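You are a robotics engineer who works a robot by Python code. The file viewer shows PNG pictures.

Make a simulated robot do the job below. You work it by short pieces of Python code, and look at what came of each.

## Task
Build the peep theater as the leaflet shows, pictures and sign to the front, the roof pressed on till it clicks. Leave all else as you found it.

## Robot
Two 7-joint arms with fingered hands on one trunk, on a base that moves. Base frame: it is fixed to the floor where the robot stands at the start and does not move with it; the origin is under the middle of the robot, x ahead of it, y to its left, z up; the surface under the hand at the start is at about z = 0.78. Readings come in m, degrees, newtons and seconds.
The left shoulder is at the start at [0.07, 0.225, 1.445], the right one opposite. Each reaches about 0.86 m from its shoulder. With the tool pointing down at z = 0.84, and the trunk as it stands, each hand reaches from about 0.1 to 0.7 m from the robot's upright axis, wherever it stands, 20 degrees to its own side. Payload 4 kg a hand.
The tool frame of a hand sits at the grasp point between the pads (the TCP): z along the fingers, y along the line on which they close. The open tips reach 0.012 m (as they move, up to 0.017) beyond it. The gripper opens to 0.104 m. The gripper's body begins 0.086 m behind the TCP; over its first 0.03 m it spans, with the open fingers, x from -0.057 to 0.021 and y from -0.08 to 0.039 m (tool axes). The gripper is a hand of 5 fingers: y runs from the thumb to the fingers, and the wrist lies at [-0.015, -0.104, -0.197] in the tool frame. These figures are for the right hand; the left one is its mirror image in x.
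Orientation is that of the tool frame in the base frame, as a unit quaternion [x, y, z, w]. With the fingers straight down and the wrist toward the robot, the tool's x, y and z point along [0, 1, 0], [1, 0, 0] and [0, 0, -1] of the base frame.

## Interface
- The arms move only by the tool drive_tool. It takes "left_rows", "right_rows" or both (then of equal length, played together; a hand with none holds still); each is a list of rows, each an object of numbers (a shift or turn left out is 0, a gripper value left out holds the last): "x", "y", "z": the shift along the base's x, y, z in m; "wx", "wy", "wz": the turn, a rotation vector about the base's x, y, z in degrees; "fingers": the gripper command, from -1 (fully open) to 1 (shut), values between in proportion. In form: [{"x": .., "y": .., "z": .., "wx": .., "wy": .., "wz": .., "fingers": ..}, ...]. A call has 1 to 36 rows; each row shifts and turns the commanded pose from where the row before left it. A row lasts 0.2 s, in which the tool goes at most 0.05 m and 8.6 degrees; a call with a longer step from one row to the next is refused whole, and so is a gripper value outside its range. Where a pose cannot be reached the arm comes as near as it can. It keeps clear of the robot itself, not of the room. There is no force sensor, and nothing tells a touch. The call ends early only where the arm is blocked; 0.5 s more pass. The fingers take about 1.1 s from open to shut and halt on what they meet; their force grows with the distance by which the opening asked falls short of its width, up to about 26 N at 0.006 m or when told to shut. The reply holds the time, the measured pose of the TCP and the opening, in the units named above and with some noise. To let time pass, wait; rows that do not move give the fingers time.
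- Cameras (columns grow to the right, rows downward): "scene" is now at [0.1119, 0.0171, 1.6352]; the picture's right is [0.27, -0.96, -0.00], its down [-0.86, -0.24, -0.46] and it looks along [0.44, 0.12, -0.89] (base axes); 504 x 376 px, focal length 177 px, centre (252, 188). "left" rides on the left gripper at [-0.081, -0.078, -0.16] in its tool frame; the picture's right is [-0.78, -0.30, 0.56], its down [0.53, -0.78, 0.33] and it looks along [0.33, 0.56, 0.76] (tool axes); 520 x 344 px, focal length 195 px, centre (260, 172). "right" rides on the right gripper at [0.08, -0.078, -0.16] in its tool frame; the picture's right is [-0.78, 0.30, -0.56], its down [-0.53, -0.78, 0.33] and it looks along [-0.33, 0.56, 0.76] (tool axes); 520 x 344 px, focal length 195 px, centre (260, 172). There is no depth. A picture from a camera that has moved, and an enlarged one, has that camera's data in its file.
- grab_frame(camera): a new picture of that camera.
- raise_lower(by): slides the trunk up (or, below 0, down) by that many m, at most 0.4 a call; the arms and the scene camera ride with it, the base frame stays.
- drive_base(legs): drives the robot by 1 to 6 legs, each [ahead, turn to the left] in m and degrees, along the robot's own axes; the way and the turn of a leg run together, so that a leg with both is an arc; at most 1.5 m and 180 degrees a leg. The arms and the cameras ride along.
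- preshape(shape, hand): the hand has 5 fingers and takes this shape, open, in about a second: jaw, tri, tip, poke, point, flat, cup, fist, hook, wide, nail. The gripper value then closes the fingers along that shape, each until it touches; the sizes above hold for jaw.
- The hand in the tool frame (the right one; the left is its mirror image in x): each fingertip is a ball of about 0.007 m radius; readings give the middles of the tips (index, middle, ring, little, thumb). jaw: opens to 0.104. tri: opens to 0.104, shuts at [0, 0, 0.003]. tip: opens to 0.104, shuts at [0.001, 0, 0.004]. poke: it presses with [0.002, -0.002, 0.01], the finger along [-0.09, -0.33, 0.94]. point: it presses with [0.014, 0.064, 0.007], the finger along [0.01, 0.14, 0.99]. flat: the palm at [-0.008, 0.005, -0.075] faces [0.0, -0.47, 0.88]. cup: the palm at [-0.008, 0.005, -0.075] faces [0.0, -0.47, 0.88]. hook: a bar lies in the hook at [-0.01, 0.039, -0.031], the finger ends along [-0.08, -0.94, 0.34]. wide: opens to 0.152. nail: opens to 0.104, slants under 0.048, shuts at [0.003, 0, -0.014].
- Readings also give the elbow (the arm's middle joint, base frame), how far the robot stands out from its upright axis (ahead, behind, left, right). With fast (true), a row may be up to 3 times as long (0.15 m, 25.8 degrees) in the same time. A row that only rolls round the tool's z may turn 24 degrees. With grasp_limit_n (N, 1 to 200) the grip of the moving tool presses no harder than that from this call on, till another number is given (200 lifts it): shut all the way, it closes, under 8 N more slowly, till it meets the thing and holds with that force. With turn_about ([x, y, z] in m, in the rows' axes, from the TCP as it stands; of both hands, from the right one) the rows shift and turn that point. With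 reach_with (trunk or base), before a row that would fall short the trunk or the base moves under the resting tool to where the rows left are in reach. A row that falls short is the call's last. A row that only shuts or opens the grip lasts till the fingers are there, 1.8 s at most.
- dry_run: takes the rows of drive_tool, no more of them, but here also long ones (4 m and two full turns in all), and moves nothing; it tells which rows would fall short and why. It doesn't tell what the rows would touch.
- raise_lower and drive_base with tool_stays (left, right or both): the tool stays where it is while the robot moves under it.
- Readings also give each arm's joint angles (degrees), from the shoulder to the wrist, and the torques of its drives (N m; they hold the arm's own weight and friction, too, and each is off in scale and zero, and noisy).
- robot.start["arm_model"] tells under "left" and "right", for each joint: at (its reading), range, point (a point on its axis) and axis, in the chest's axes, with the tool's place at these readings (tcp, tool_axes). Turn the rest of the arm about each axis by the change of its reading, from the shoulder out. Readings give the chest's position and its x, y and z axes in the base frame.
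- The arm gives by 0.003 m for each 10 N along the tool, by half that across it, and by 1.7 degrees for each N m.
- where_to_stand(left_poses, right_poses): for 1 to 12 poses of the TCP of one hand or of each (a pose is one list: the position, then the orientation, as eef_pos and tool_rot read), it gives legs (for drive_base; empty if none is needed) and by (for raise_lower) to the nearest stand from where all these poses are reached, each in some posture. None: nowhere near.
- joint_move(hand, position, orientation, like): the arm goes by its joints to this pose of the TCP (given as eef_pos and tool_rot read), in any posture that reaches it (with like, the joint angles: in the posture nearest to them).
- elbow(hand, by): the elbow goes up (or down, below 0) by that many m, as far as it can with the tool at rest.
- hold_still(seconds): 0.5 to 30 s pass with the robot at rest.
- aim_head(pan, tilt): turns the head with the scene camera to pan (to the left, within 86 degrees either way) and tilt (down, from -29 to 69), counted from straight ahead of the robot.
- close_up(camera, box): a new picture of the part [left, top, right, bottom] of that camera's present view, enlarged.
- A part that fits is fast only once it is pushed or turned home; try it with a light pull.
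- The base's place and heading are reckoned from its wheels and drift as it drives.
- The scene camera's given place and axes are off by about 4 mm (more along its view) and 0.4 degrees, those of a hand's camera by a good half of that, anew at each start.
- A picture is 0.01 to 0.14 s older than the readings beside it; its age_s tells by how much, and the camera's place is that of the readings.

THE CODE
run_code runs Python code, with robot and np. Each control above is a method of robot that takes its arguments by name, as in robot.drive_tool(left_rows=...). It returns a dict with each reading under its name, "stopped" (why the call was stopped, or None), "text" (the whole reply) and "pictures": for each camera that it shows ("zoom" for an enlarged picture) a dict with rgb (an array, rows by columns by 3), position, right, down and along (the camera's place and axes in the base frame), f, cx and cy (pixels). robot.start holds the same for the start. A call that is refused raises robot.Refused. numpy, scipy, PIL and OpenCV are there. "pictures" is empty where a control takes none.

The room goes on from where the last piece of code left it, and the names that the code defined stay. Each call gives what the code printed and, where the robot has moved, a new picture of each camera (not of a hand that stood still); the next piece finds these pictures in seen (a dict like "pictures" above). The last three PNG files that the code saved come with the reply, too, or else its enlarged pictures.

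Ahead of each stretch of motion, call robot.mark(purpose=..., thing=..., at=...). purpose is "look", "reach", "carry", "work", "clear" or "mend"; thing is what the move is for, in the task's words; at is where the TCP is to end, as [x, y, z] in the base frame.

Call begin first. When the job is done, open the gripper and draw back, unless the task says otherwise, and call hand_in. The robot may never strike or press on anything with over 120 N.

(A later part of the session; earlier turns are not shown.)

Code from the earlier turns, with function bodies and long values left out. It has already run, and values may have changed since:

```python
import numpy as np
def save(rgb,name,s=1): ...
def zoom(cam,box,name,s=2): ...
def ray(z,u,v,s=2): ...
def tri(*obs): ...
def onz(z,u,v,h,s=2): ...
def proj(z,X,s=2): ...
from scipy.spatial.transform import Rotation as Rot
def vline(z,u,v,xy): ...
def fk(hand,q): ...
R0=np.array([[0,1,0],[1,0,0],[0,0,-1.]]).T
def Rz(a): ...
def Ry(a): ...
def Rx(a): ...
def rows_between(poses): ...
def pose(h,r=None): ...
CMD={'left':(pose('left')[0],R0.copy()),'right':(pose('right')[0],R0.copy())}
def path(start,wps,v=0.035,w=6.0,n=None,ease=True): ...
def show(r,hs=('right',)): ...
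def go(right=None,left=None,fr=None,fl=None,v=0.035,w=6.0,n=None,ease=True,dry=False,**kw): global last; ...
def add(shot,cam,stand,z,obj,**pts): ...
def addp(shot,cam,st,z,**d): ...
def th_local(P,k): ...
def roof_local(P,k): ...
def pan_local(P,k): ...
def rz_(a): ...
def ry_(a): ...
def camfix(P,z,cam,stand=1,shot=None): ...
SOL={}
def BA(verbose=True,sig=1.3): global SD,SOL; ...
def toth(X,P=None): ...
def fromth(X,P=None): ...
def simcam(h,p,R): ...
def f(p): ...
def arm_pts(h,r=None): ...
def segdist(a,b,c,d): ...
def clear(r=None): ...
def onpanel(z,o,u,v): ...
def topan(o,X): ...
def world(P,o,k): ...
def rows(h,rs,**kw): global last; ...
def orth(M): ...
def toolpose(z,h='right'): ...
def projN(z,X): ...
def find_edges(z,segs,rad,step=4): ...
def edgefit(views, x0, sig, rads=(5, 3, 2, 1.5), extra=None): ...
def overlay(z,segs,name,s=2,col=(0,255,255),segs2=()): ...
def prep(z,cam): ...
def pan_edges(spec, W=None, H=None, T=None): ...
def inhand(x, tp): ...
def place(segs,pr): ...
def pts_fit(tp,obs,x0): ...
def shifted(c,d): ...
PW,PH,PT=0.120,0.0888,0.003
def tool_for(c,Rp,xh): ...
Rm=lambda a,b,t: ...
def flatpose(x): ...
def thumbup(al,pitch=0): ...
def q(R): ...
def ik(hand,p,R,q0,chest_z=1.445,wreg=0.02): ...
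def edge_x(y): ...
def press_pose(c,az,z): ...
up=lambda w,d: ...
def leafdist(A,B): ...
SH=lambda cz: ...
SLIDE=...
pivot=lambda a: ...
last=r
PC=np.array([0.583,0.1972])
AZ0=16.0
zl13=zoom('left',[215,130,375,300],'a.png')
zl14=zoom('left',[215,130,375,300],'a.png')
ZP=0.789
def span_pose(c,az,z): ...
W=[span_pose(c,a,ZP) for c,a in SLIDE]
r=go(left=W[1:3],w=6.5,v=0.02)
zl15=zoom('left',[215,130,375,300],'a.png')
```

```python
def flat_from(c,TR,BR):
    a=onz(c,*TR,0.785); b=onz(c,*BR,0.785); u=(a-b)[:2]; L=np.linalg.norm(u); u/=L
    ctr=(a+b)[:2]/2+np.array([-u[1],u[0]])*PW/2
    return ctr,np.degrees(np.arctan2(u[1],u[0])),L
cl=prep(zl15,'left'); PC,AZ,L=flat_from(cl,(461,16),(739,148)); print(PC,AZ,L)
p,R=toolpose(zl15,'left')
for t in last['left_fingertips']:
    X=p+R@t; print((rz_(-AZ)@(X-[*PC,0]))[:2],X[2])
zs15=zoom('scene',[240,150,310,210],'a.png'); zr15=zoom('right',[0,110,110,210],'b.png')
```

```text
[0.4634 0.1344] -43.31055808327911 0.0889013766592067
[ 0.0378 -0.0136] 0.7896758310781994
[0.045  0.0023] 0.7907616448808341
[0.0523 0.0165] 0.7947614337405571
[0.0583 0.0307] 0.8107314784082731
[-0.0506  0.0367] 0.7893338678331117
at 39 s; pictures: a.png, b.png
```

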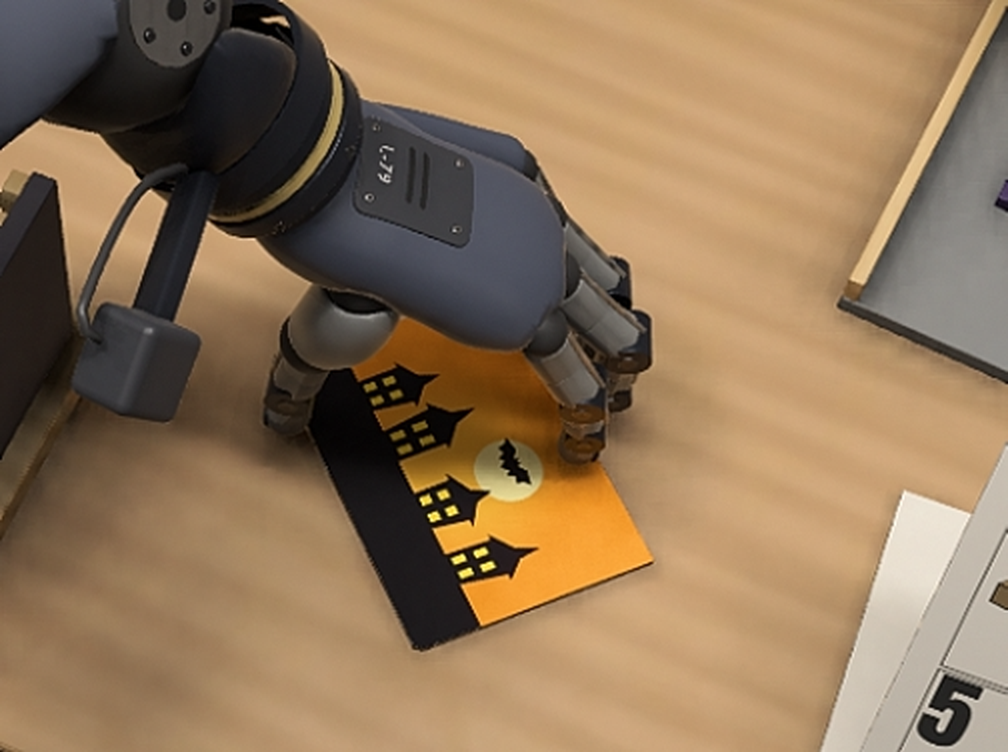

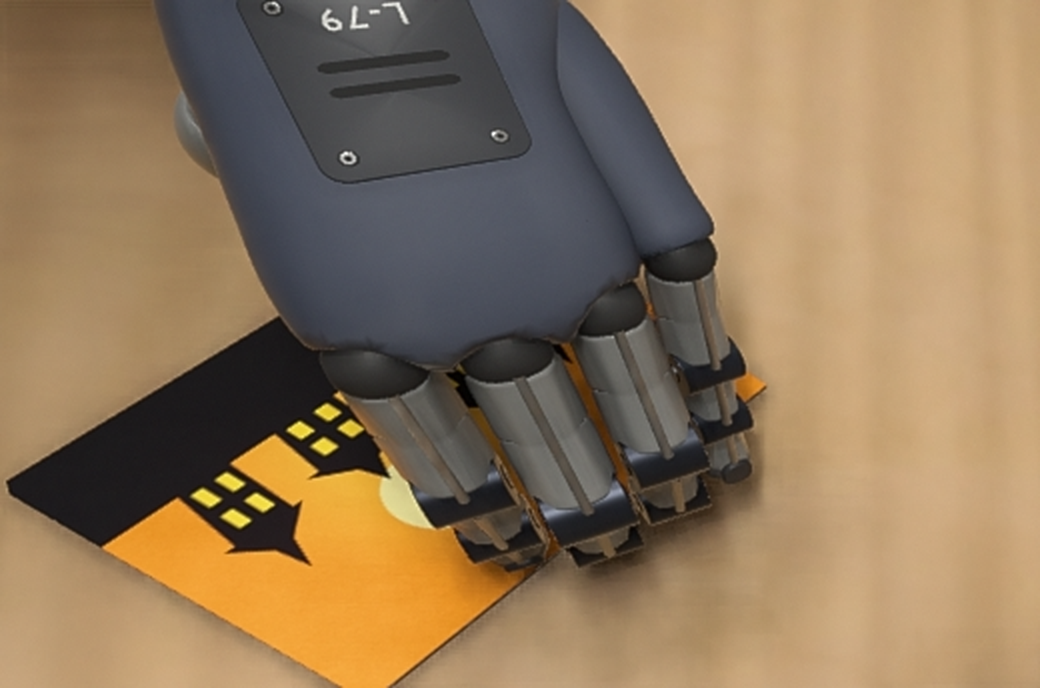

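```python
def rigid(hand0,c0,a0,c1,a1,dz=0,extra=np.eye(3)):
    p,R=hand0; D=rz_(a1-a0); return (np.array([*c1,0])+D@(p-[*c0,0])+[0,0,dz],D@R@extra)
H0=CMD['left']; dip=Rx(-0.8)   # about the tool's x: thumb side lower
print((H0[1]@dip)@[0,-0.05,0],H0[1]@[0,-0.05,0])
r=go(left=[rigid(H0,PC,AZ,(0.435,0.138),AZ-35,-0.0003,dip),rigid(H0,PC,AZ,(0.405,0.14),AZ-70,-0.0005,dip)],w=6.5,v=0.02); print(r['left_fingertips'])
zl15=zoom('left',[215,120,385,310],'a.png')
```

```text
[-0.0171  0.047  -0.0013] [-0.0171  0.047  -0.0006]
t 41.8 stopped None
left [0.4248 0.1393 0.7917] rot [  -1.85   -1.44 -134.04] w 0.0853 elbow [0.2332, 0.2569, 1.1155] q [58.4, -17.8, -88.2, 22.1, 99.9, -88.9, -127.6]
   err mm [4.8 0.8 3.2] deg [-0.54 -0.11  5.96] tau [12.97, -4.41, 1.41, 0.72, 0.2, -0.4, -0.11]
[[-0.0053, 0.0492, 0.0041], [0.0112, 0.0499, 0.004], [0.0272, 0.0503, 0.0001], [0.0427, 0.0497, -0.0158], [-0.0004, -0.051, 0.003]]
at 42 s; pictures: scene, left, a.png
```

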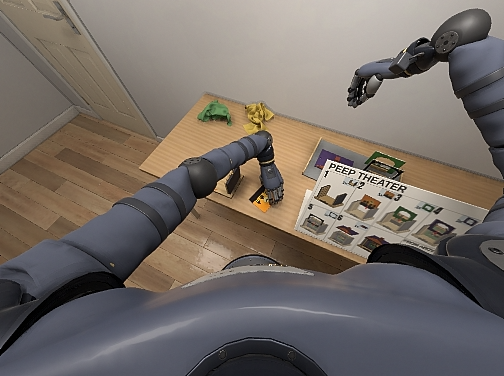

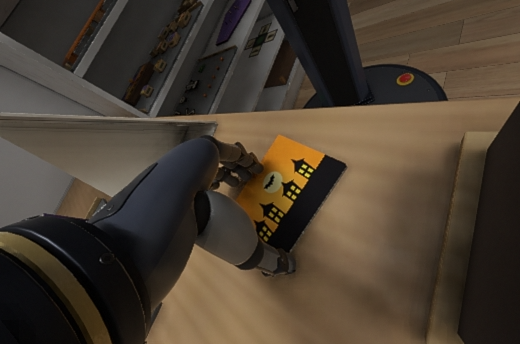

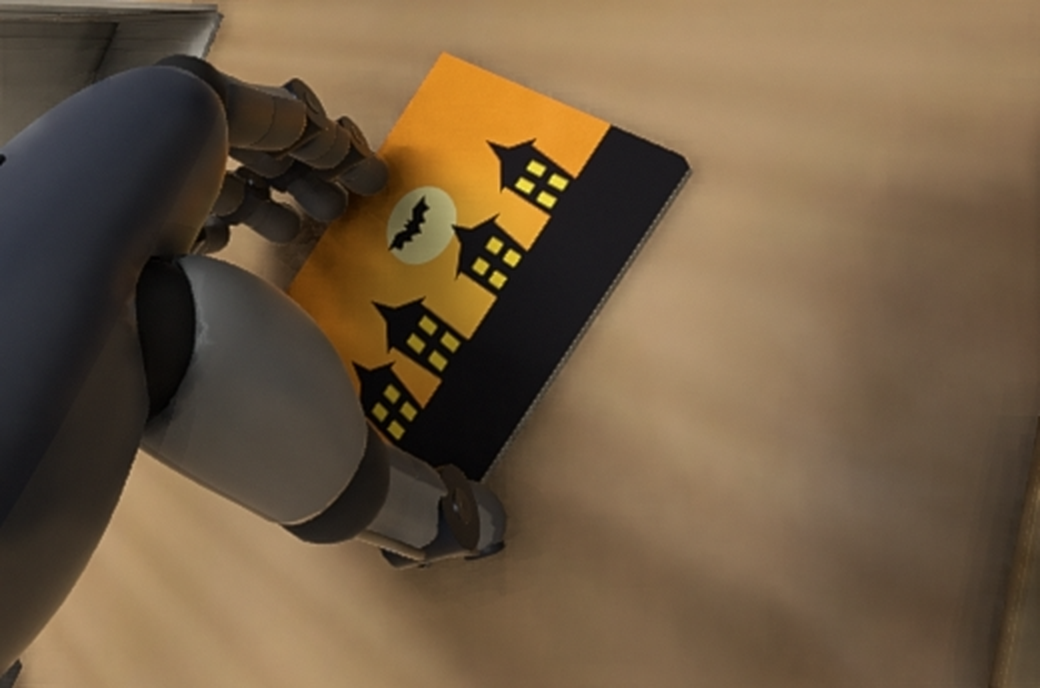

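```python
print(last['text'])
cl=prep(zl15,'left'); PC,AZ,L=flat_from(cl,(444,52),(694,164)); print(PC,AZ,L)
p,R=toolpose(zl15,'left')
for t in last['left_fingertips']:
    X=p+R@t; print((rz_(-AZ)@(X-[*PC,0]))[:2],X[2])
cf=prep(seen['left'],'left'); print('edge',[onz(cf,u,v,0.782,1) for u,v in [(240,113.5),(330,108),(420,102.5),(510,97)]])
print(CMD['left'][0],p)
```

```text
time: 41.8
left_eef_pos: [0.4248, 0.1393, 0.7917]
left_tool_rot: [0.927, -0.375, -0.002, 0.016]
left_gripper_width: 0.0853
left_shape: jaw
left_fingertips: [[-0.0053, 0.0492, 0.0041], [0.0112, 0.0499, 0.004], [0.0272, 0.0503, 0.0001], [0.0427, 0.0497, -0.0158], [-0.0004, -0.051, 0.003]]
left_joint angles: [58.4, -17.8, -88.2, 22.1, 99.9, -88.9, -127.6]
left_joint torques: [12.97, -4.41, 1.41, 0.72, 0.2, -0.4, -0.11]
left_elbow: [0.2332, 0.2569, 1.1155]
left hand out of reach, approached as far as the arm can: row 13 (row 13: the arm would meet the robot's body; short by 0.003 m and 3.0 degrees)
right_eef_pos: [0.6585, -0.0213, 1.1109]
right_tool_rot: [0.301, 0.954, 0.002, 0.001]
right_gripper_width: 0.0001
right_shape: jaw
right_fingertips: [[0.006, 0.005, 0.0034], [-0.0096, 0.0023, 0.0039], [-0.0271, 0.0029, 0.0008], [-0.0431, 0.0065, -0.0126], [-0.0002, -0.0049, 0.0017]]
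right_joint angles: [52.3, 64.8, -35.2, 100.7, 77.0, -74.6, 1.5]
right_joint torques: [12.35, 6.33, 6.55, 1.15, -0.05, 0.81, 0.01]
right_elbow: [0.4352, -0.3463, 1.195]
left joints allow a turn about the tool's z of: [0.0, -190.0]
trunk travel left (down, up): [-0.77, 0.17]
robot x, y, heading: [-0.0048, -0.0034, 30.4]
stands out: [0.611, 0.27, 0.308, 0.595]
chest position: [0.0002, -0.0002, 1.2762]
chest axes: [[0.8628, 0.5056, 0.0003], [-0.5056, 0.8628, 0.0001], [-0.0002, -0.0002, 1.0]]
head pan, tilt: [-5.0, 62.1]
[0.4133 0.1399] -106.58209152701448 0.0883945934025052
[ 0.0376 -0.0136] 0.7886947203496678
[0.0459 0.0008] 0.7889184381376773
[0.0534 0.0148] 0.7929275265635163
[0.0595 0.029 ] 0.8088953763501097
[-0.0491  0.0368] 0.7866330180241689
edge [array([0.3112, 0.0261, 0.782 ]), array([0.3081, 0.1637, 0.782 ]), array([0.3065, 0.2367, 0.782 ]), array([0.3055, 0.2819, 0.782 ])]
[0.42   0.1385 0.7885] [0.4276 0.1395 0.7913]
at 42 s; pictures: none, as the robot has not moved
```

```python
d=robot.dry_run(left_rows=[{'x':0.0}]); print(d['text'])
T=np.array(last['left_fingertips'])
print('if requested',(CMD['left'][0]+T@CMD['left'][1].T).round(3).tolist())
pm,Rm_=pose('left'); print('if measured',(pm+T@Rm_.T).round(3).tolist())
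def edge_x(y): return 0.3082-0.024*(y-0.145)
def sync(h):
    d=robot.dry_run(**{h+'_rows':[{'x':0.0}]}); k=[k for k in d if 'fingertips at the last' in k][0]
    Wp=np.array(d[k]); T=np.array(last[h+'_fingertips'])
    R,_=Rot.align_vectors(Wp-Wp.mean(0),T-T.mean(0)); R=R.as_matrix(); return Wp.mean(0)-R@T.mean(0),R
p,R=sync('left'); print(p,Rot.from_matrix(R@R0.T).as_euler('xyz',degrees=True))
```

```text
every row is in reach
left fingertips at the last pose, as now bent (base frame): [[0.386, 0.11, 0.788], [0.397, 0.097, 0.788], [0.409, 0.086, 0.792], [0.42, 0.075, 0.808], [0.46, 0.177, 0.786]]
if requested [[0.379, 0.111, 0.786], [0.389, 0.098, 0.786], [0.399, 0.085, 0.79], [0.41, 0.074, 0.806], [0.459, 0.171, 0.784]]
if measured [[0.387, 0.108, 0.789], [0.398, 0.096, 0.789], [0.409, 0.084, 0.793], [0.421, 0.074, 0.809], [0.46, 0.176, 0.787]]
[0.4246 0.1406 0.7906] [  -0.119    -1.7287 -134.841 ]
at 42 s; pictures: scene
```

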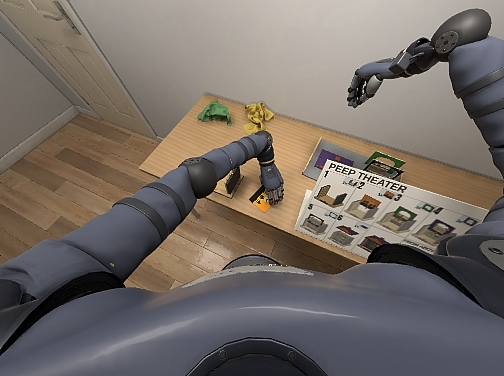

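```python
CMD['left']=(np.array([0.425,0.140,0.7906]),Rz(-134.6)@Ry(-1.6)@R0)
H0=CMD['left']
for azE in (-172,-178):
    kw=dict(left=[rigid(H0,PC,AZ,(0.385,0.141),AZ-14,-0.0018),rigid(H0,PC,AZ,(0.364,0.143),AZ-38,-0.002),rigid(H0,PC,AZ,(0.353,0.145),azE,-0.002)],w=6.5,v=0.02)
    go(**kw,dry=True)
    qq=np.array(last['left_joint angles'])
    for p,R in kw['left']:
        qq,e,E,Wr=ik('left',p,R,qq,1.276); print(p,qq.round(),round(e,1),Wr.round(3))
```

```text
13 left hand would fall short: row 12, 13 (row 12: the arm would meet the robot's body; short by 0.002 m and 4.0 degrees; the last pose is in reach with the trunk moved by -0.05 m; with reach_with the robot looks for a place from which the rows are in reach)
left fingertips at the last pose, as now bent (base frame): [[0.313, 0.157, 0.786], [0.307, 0.142, 0.786], [0.301, 0.127, 0.79], [0.296, 0.111, 0.806], [0.405, 0.118, 0.784]]
[0.3964 0.1383 0.7888] [  58.  -15.  -92.   32.   97.  -93. -132.] 0.0 [0.498 0.183 0.983]
[0.3733 0.1359 0.7886] [  58.  -17.  -99.   37.   93.  -99. -145.] 0.0 [0.484 0.135 0.983]
[0.358  0.1344 0.7886] [  60.  -19. -107.   46.   87. -102. -160.] 0.0 [0.456 0.083 0.983]
14 left hand would fall short: row 11, 12, 13, 14 (row 11: the arm would meet the robot's body; short by 0.002 m and 5.0 degrees; the last pose is in reach with the trunk moved by -0.05 m; with reach_with the robot looks for a place from which the rows are in reach)
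left fingertips at the last pose, as now bent (base frame): [[0.315, 0.161, 0.786], [0.306, 0.146, 0.786], [0.299, 0.132, 0.79], [0.293, 0.117, 0.806], [0.402, 0.112, 0.784]]
[0.3964 0.1383 0.7888] [  58.  -15.  -92.   32.   97.  -93. -132.] 0.0 [0.498 0.183 0.983]
[0.3733 0.1359 0.7886] [  58.  -17.  -99.   37.   93.  -99. -145.] 0.0 [0.484 0.135 0.983]
[0.3569 0.134  0.7886] [  60.  -19. -109.   47.   85. -102. -163.] 0.0 [0.449 0.072 0.983]
at 42 s; pictures: scene
```

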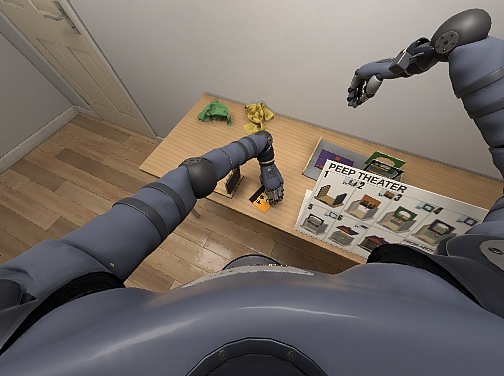

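```python
for azE,ye in ((-172,0.17),(-177,0.175)):
    kw=dict(left=[rigid(H0,PC,AZ,(0.385,0.149),AZ-14,-0.0018),rigid(H0,PC,AZ,(0.364,0.162),AZ-38,-0.002),rigid(H0,PC,AZ,(0.351,ye),azE,-0.002)],w=6.5,v=0.02)
    go(**kw,dry=True)
```

```text
13 every row is in reach
left fingertips at the last pose, as now bent (base frame): [[0.311, 0.182, 0.786], [0.304, 0.167, 0.786], [0.299, 0.151, 0.79], [0.294, 0.136, 0.806], [0.403, 0.143, 0.784]]
14 every row is in reach
left fingertips at the last pose, as now bent (base frame): [[0.312, 0.191, 0.786], [0.304, 0.176, 0.786], [0.297, 0.161, 0.79], [0.291, 0.146, 0.806], [0.4, 0.143, 0.784]]
at 42 s; pictures: scene
```

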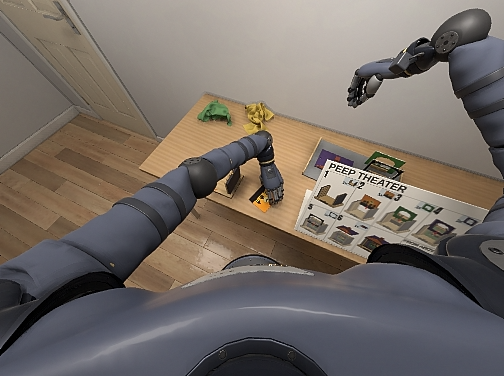

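```python
r=go(**kw); print(r['left_fingertips'],[k for k in r if 'reach' in k])
zl16=zoom('left',[215,100,385,310],'a.png'); zs16=zoom('scene',[225,175,295,235],'b.png')
```

```text
t 45.1 stopped None
left [0.355  0.1622 0.7923] rot [  2.36  -0.11 155.49] w 0.0846 elbow [0.2255, 0.2871, 1.1049] q [58.7, -13.2, -102.5, 51.8, 79.2, -105.5, -162.9]
   err mm [-0.  -1.8  3.7] deg [-0.22  0.19  0.53] tau [9.85, -3.0, 1.84, 0.08, -0.07, 0.04, -0.24]
[[-0.0053, 0.0493, 0.0038], [0.0112, 0.0499, 0.004], [0.0272, 0.0503, 0.0001], [0.0427, 0.0497, -0.0158], [0.0, -0.0504, 0.0035]] []
at 45 s; pictures: scene, left, a.png, b.png
```

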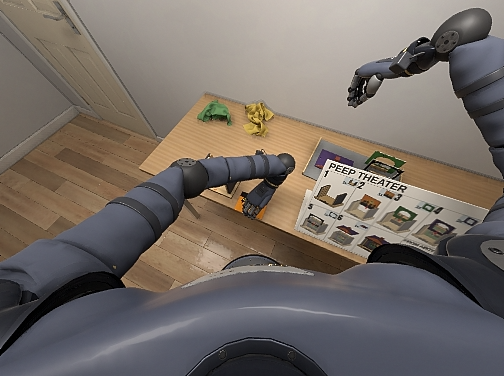

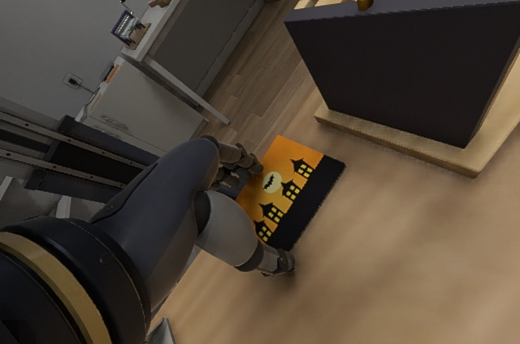

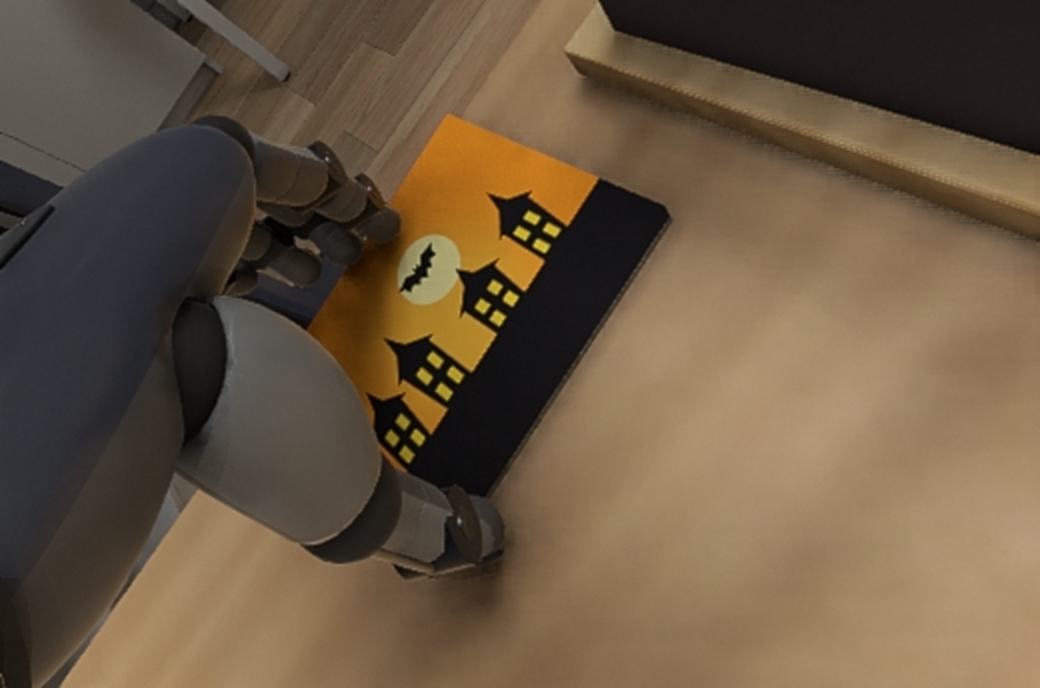

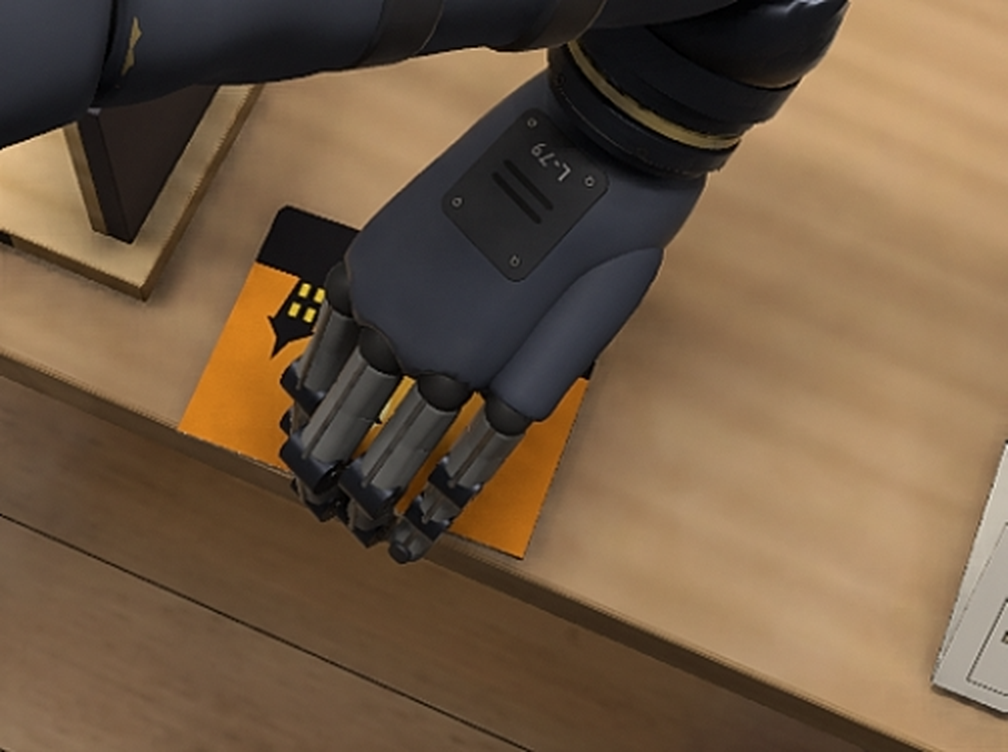

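```python
cl=prep(zl16,'left'); PC,AZ,L=flat_from(cl,(449,113),(673,209)); print(PC,AZ,L)
print('edge',[onz(cl,u,v,0.782) for u,v in [(62,680),(195,492),(470,103),(520,30)]])
cs=prep(zs16,'scene'); print('edge',[onz(cs,u,v,0.782) for u,v in [(0,350),(600,594),(990,750)]],'corners',onz(cs,179,431,.785),onz(cs,523,557,.785))
print('theater corner',onz(cl,565,53,SOL['tz']),world(SOL,'th','bFR'))
AL=AZ+180
TT=np.array(last['left_fingertips'][4])
def thumb_at(X,R): return (np.array(X)-R@TT,R)
uu=np.array([np.cos(np.radians(AZ)),np.sin(np.radians(AZ))])
P0=PC-0.008*uu; Rd=thumbup(AL,70)
print(thumb_at([*P0,0.789],Rd)[0], 'present thumb z',(toolpose(zl16,'left')[0]+toolpose(zl16,'left')[1]@TT))
kw=dict(left=[up(CMD['left'],0.016),thumb_at([*P0,0.803],Rd),thumb_at([*P0,0.7885],Rd)],v=0.015,w=6)
go(**kw,dry=True)
```

```text
[0.3503 0.1761] -176.31164116593652 0.08725729921032721
edge [array([ 0.3092, -0.0238,  0.782 ]), array([0.308 , 0.0661, 0.782 ]), array([0.3056, 0.2404, 0.782 ]), array([0.3045, 0.2713, 0.782 ])]
edge [array([0.3011, 0.3008, 0.782 ]), array([0.3091, 0.0872, 0.782 ]), array([ 0.3146, -0.0395,  0.782 ])] corners [0.3001 0.2325 0.785 ] [0.3089 0.1138 0.785 ]
theater corner [0.3375 0.2639 0.7949] [0.3371 0.2648 0.7949]
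[0.3099 0.1735 0.7751] present thumb z [0.4007 0.1416 0.7858]
10 every row is in reach
left fingertips at the last pose, as now bent (base frame): [[0.263, 0.176, 0.754], [0.264, 0.16, 0.754], [0.264, 0.144, 0.757], [0.26, 0.127, 0.772], [0.357, 0.177, 0.789]]
at 45 s; pictures: scene
```

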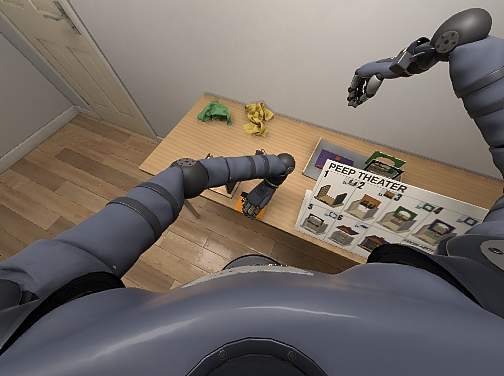

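```python
r=go(left=[up(CMD['left'],0.016),thumb_at([*P0,0.802],Rd),thumb_at([*P0,0.7872],Rd)],v=0.015,w=6)
zl17=zoom('left',[215,150,385,344],'a.png'); cl=prep(zl17,'left'); tp=toolpose(zl17,'left'); print('thumb',tp[0]+tp[1]@np.array(last['left_fingertips'][4]))
r=go(left=[thumb_at([P0[0]-0.031,P0[1],0.7872],Rd)],v=0.009)
zl17=zoom('left',[215,150,385,344],'b.png'); zs17=zoom('scene',[220,180,290,240],'c.png')
```

```text
t 47.5 stopped None
left [0.3074 0.1743 0.7743] rot [  30.92    0.75 -173.45] w 0.0852 elbow [0.1484, 0.3961, 1.07] q [52.0, 10.5, -95.6, 88.6, 66.4, -87.4, -124.3]
   err mm [-2.5  0.8  1. ] deg [-0.18 -0.22  0.15] tau [11.25, -1.95, 4.61, 2.74, 0.26, -0.01, 0.02]
thumb [0.3584 0.1775 0.7891]
t 48.9 stopped None
left [0.2782 0.175  0.7738] rot [  31.07    0.62 -173.59] w 0.0877 elbow [0.1312, 0.4051, 1.0671] q [50.7, 13.8, -97.0, 95.0, 64.4, -87.3, -120.8]
   err mm [-0.7  1.5  0.5] deg [-0.22 -0.31 -0.03] tau [9.52, -0.66, 3.72, 2.84, 0.6, -0.19, 0.06]
at 49 s; pictures: scene, left, a.png, b.png, c.png
```

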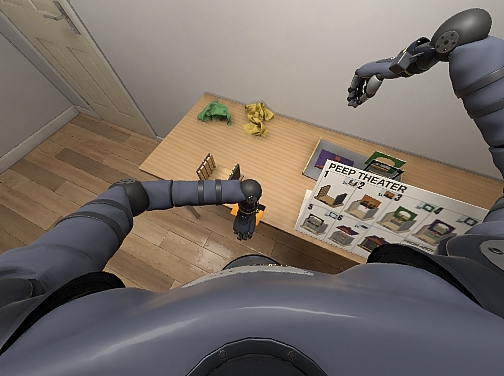

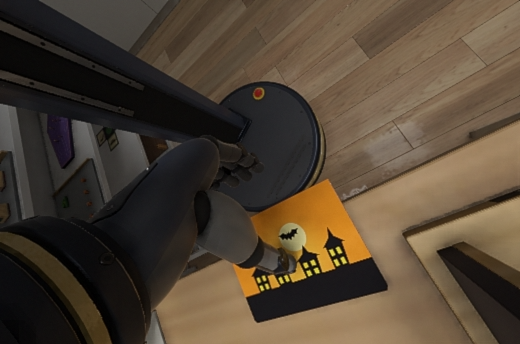

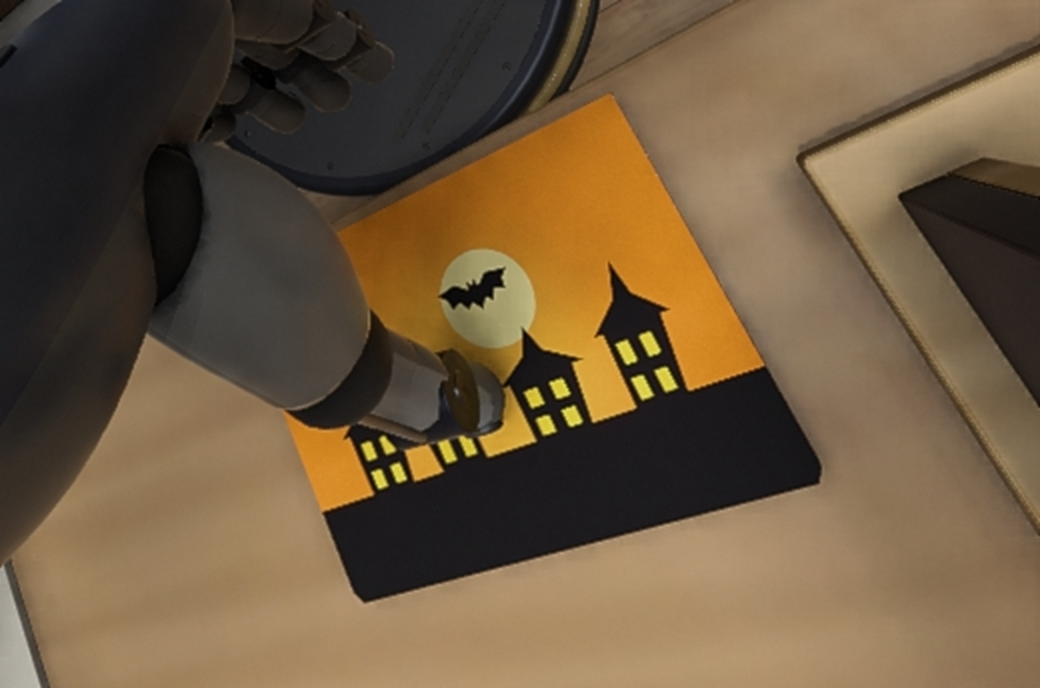

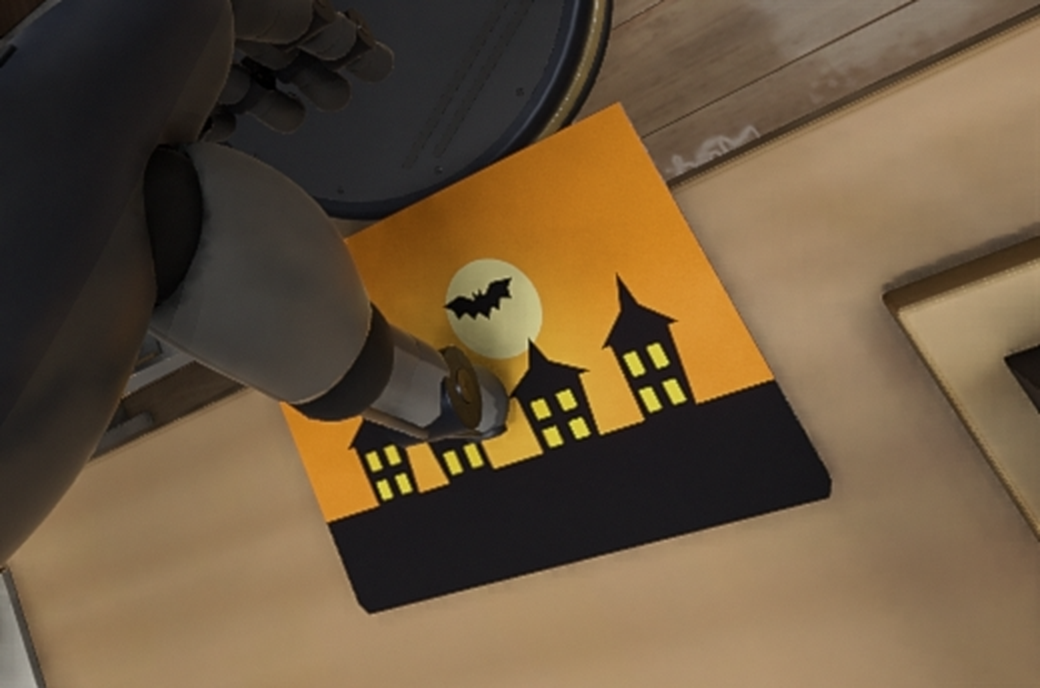

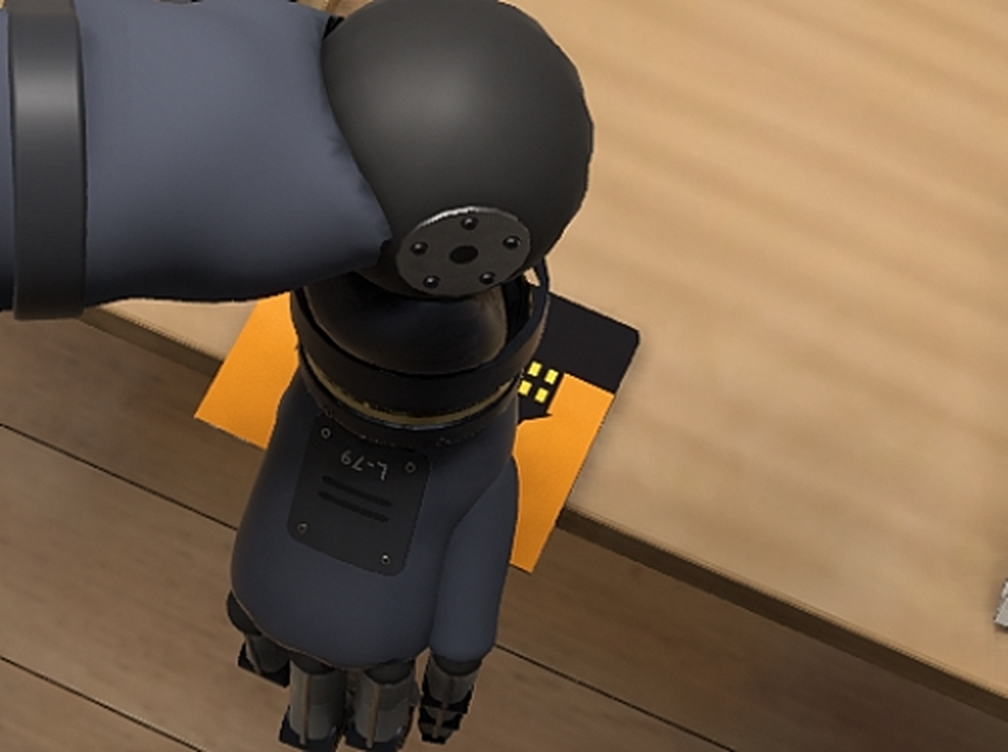

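```python
cl=prep(zl17,'left')
x0=np.array([0.276,0.173,0.7835,AZ])
PC,AZ,L=flat_from(cl,(619,101),(835,495)); print(PC,AZ,L)
uu=np.array([np.cos(np.radians(AZ)),np.sin(np.radians(AZ))])
V=[(lambda x:cl,lambda x:place(pan_edges([('tf',.35,.97),('rf',.03,.95),('bf',.05,.95),('lf',.55,.95)]),flatpose(x)))]
FP3,sd=edgefit(V,[*(PC+uu*PH/2),0.7835,AZ],[.002,.002,.002,1],rads=(8,5,3,2)); print(FP3,sd)
print('edge',[onz(cl,u,v,FP3[2]-0.0015) for u,v in [(90,461),(250,386),(675,184),(1030,15)]])
overlay(cl,V[0][1](FP3),'a.png')
print(last['left_fingertips'])
```

```text
[0.3231 0.1787] 179.0288293850529 0.08863891114468848
edge pts 159 median abs px 0.13 frac>1px 0.0
[  0.2796   0.1793   0.7834 179.7253] [0.     0.0001 0.0001 0.0404]
edge [array([0.306 , 0.037 , 0.7819]), array([0.3046, 0.1091, 0.7819]), array([0.3017, 0.2408, 0.7819]), array([0.3001, 0.3124, 0.7819])]
[[-0.0055, 0.0502, 0.0035], [0.0112, 0.0499, 0.004], [0.0272, 0.0503, 0.0001], [0.0427, 0.0497, -0.0158], [0.0, -0.0518, 0.0027]]
at 49 s; pictures: a.png
```

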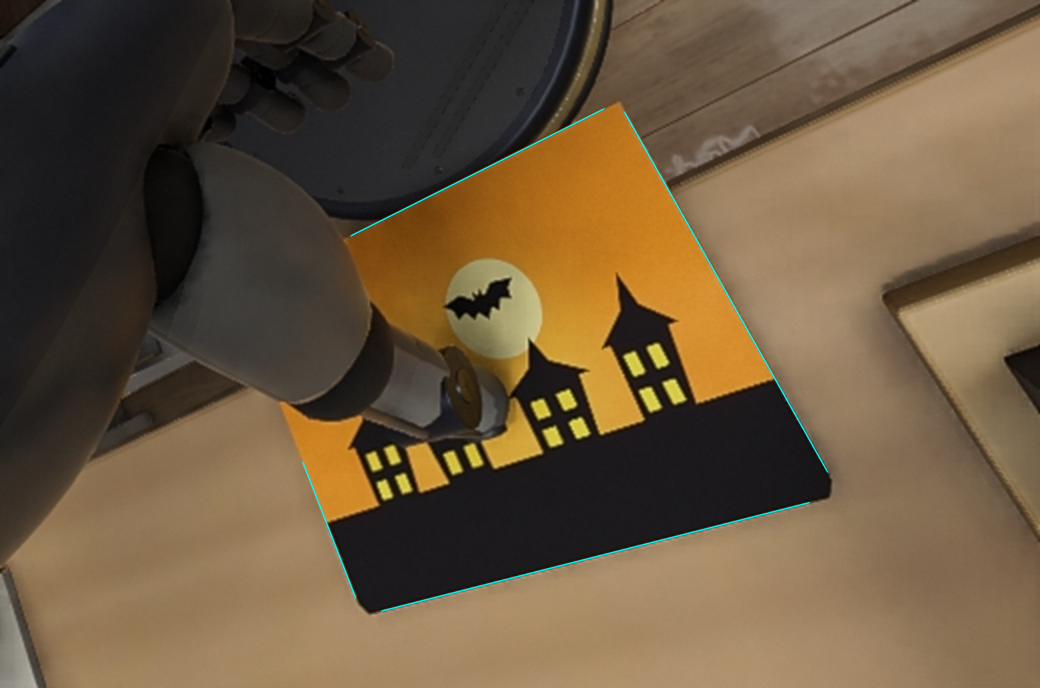

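```python
p,R=CMD['left']
r=go(left=[(p+[-0.008,0,0],R)],n=2)
AL=-0.3
TUp=np.array([0.2716+0.018-0.0035,0.179,0.7837])
p,R=CMD['left']
r=go(left=[(p+[0,0,0.014],R),(np.array([0.272,0.178,0.787]),thumbup(AL,38))],v=0.012,w=6.5)
zl18=zoom('left',[215,120,385,344],'a.png')
r=go(left=[(TUp-[0.002,0,0],thumbup(AL,0))],v=0.012,w=6.5,fl=0.35)
zl18=zoom('left',[200,130,370,300],'b.png'); zs18=zoom('scene',[220,180,290,240],'c.png')
```

```text
t 49.8 stopped None
left [0.2704 0.174  0.7739] rot [  31.29    0.62 -173.39] w 0.0856 elbow [0.1257, 0.4095, 1.0664] q [50.3, 14.6, -97.3, 96.6, 63.9, -87.2, -119.8]
   err mm [-0.5  0.5  0.6] deg [-0.25 -0.47  0.13] tau [9.37, -0.58, 3.68, 2.72, 0.62, -0.24, 0.02]
t 51.8 stopped None
left [0.2722 0.1775 0.7857] rot [-78.69   1.14 161.7 ] w 0.0865 elbow [0.0711, 0.4492, 1.0609] q [46.4, 25.5, -107.0, 116.0, 23.6, -75.0, -105.9]
   err mm [ 0.2 -0.5 -1.3] deg [-0.58  0.1  -0.17] tau [8.67, 0.28, 4.11, 4.23, -0.2, 0.14, 0.02]
t 53.8 stopped None
left [0.2827 0.1792 0.7842] rot [ 127.21   -0.64 -127.34] w 0.0339 elbow [-0.0041, 0.4323, 1.0201] q [31.1, 30.3, -112.6, 106.4, -38.7, -63.4, -81.9]
   err mm [-1.4  0.2  0.5] deg [-0.29  0.06  0.01] tau [5.59, 1.61, 2.49, 4.76, -0.76, -0.12, 0.01]
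at 54 s; pictures: scene, left, a.png, b.png, c.png
```

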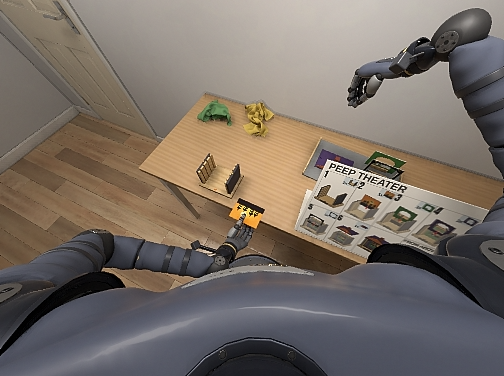

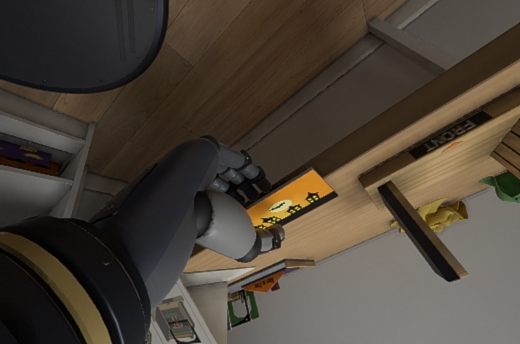

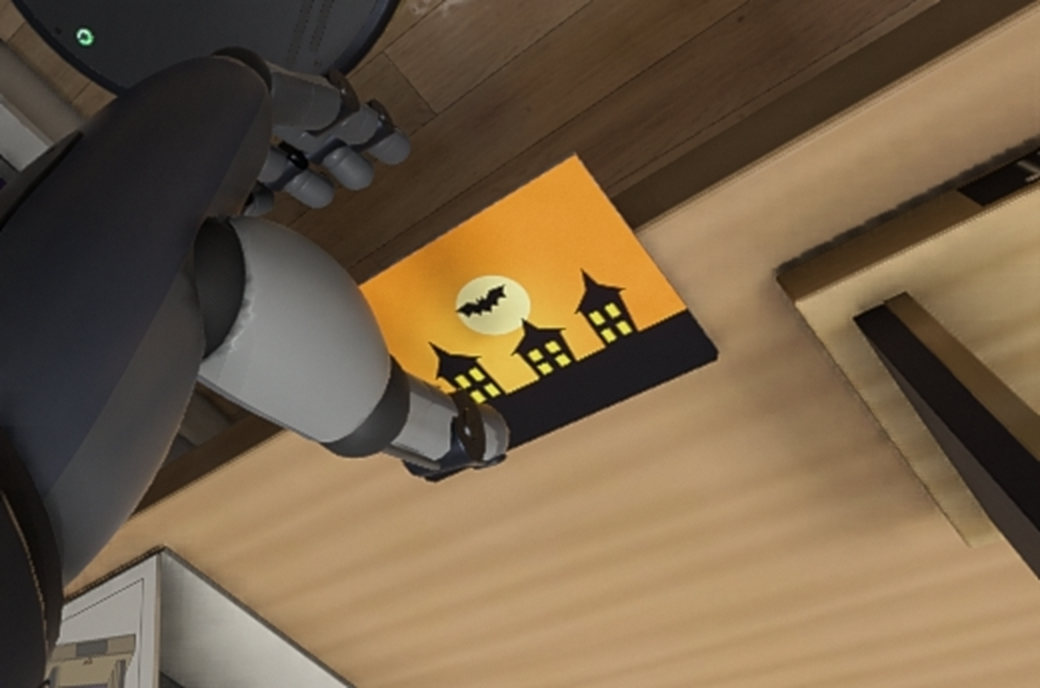

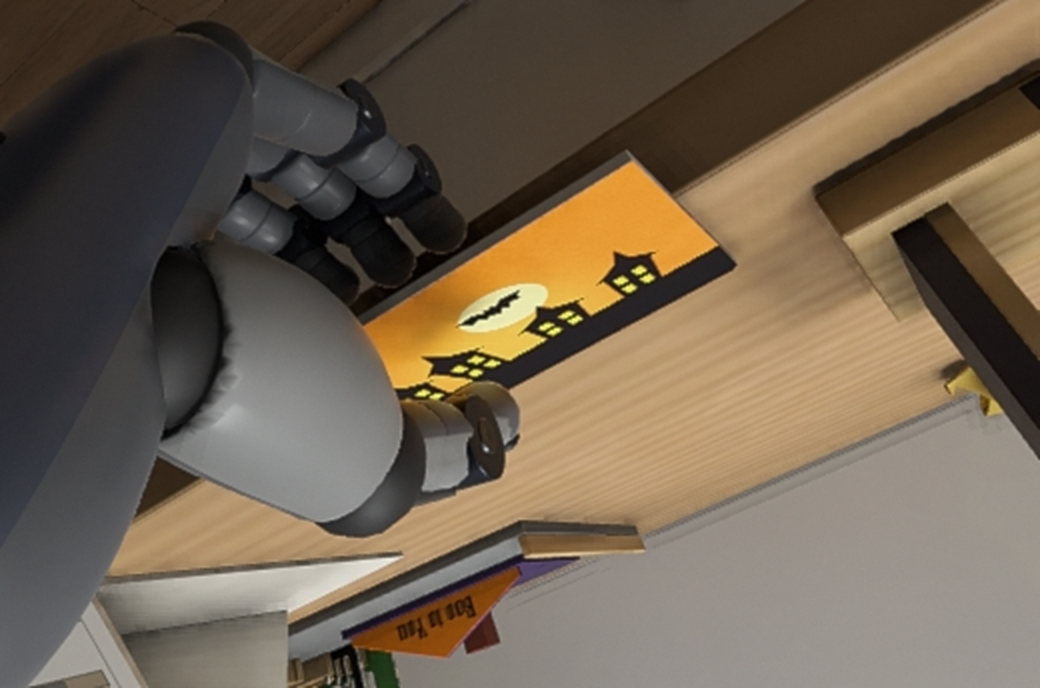

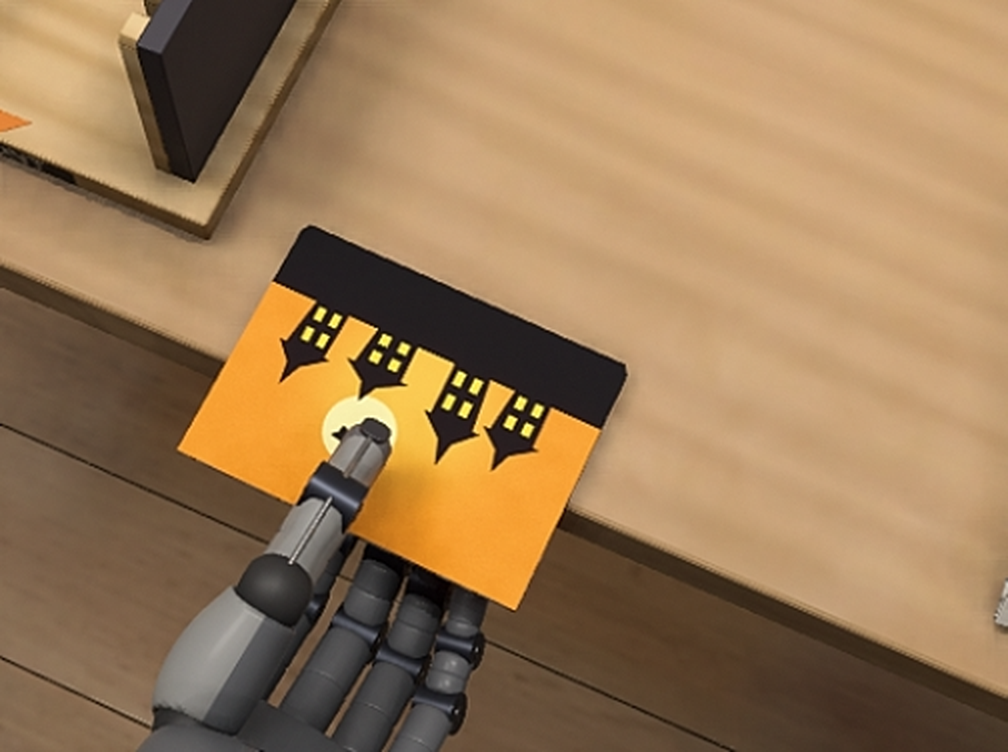

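```python
cl=prep(zl18,'left'); cs=prep(zs18,'scene'); tp=toolpose(zl18,'left')
V=[(lambda x:cl,lambda x:place(pan_edges([('tf',.35,.97),('tb',.35,.97),('rf',.03,.95),('bf',.5,.95)]),flatpose(x))),(lambda x:shifted(cs,x[4:6]),lambda x:place(pan_edges([('tf',.03,.25),('tf',.7,.97),('rf',.03,.95),('bf',.05,.95),('lf',.05,.95)]),flatpose(x)))]
FP4,sd=edgefit(V,[0.2716,0.179,0.7835,179.7,0,0],[.002,.002,.001,1,3,3],rads=(10,6,3,2)); print(FP4,sd)
overlay(cl,V[0][1](FP4),'a.png')
print(tp[0],[(tp[0]+tp[1]@np.array(t)-FP4[:3]).round(4) for t in last['left_fingertips']])
```

```text
edge pts 235 median abs px 0.16 frac>1px 0.02
[  0.2671   0.1795   0.7819 179.3725   0.349    0.4037] [0.0003 0.0001 0.0002 0.0613 0.3048 0.2951]
[0.2844 0.1795 0.7841] [array([ 0.0206,  0.0064, -0.0218]), array([ 0.0215, -0.0113, -0.0214]), array([ 0.017 , -0.0273, -0.0217]), array([ 0.0052, -0.0428, -0.025 ]), array([ 0.02  , -0.0001,  0.0269])]
at 54 s; pictures: a.png
```

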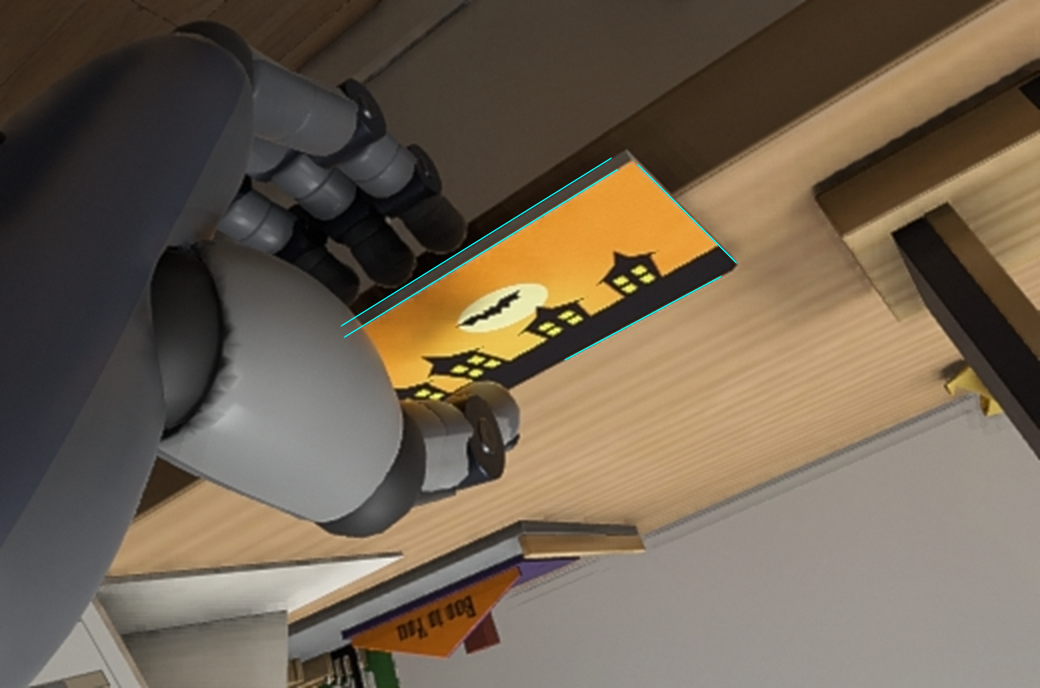

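```python
r=rows('left',[{'fingers':0.97}],grasp_limit_n=4)
zl19=zoom('left',[200,130,370,300],'b.png'); zs19=zoom('scene',[220,180,290,240],'c.png')
```

```text
t 55.5 stopped None
left [0.2826 0.1792 0.7839] rot [ 127.09   -0.38 -127.35] w 0.0001 elbow [-0.0041, 0.4323, 1.0201] q [31.1, 30.3, -112.6, 106.4, -38.6, -63.4, -82.0]
   err mm [-1.5  0.2  0.2] deg [-0.23  0.12  0.19] tau [5.7, 0.94, 2.65, 4.75, -0.8, -0.07, 0.0]
tips [[-0.006, 0.0053, 0.0049], [0.0114, 0.0059, 0.0028], [0.0268, 0.0051, 0.0], [0.0429, 0.0046, -0.0119], [-0.0002, -0.0093, 0.0036]]
at 56 s; pictures: scene, left, b.png, c.png
```

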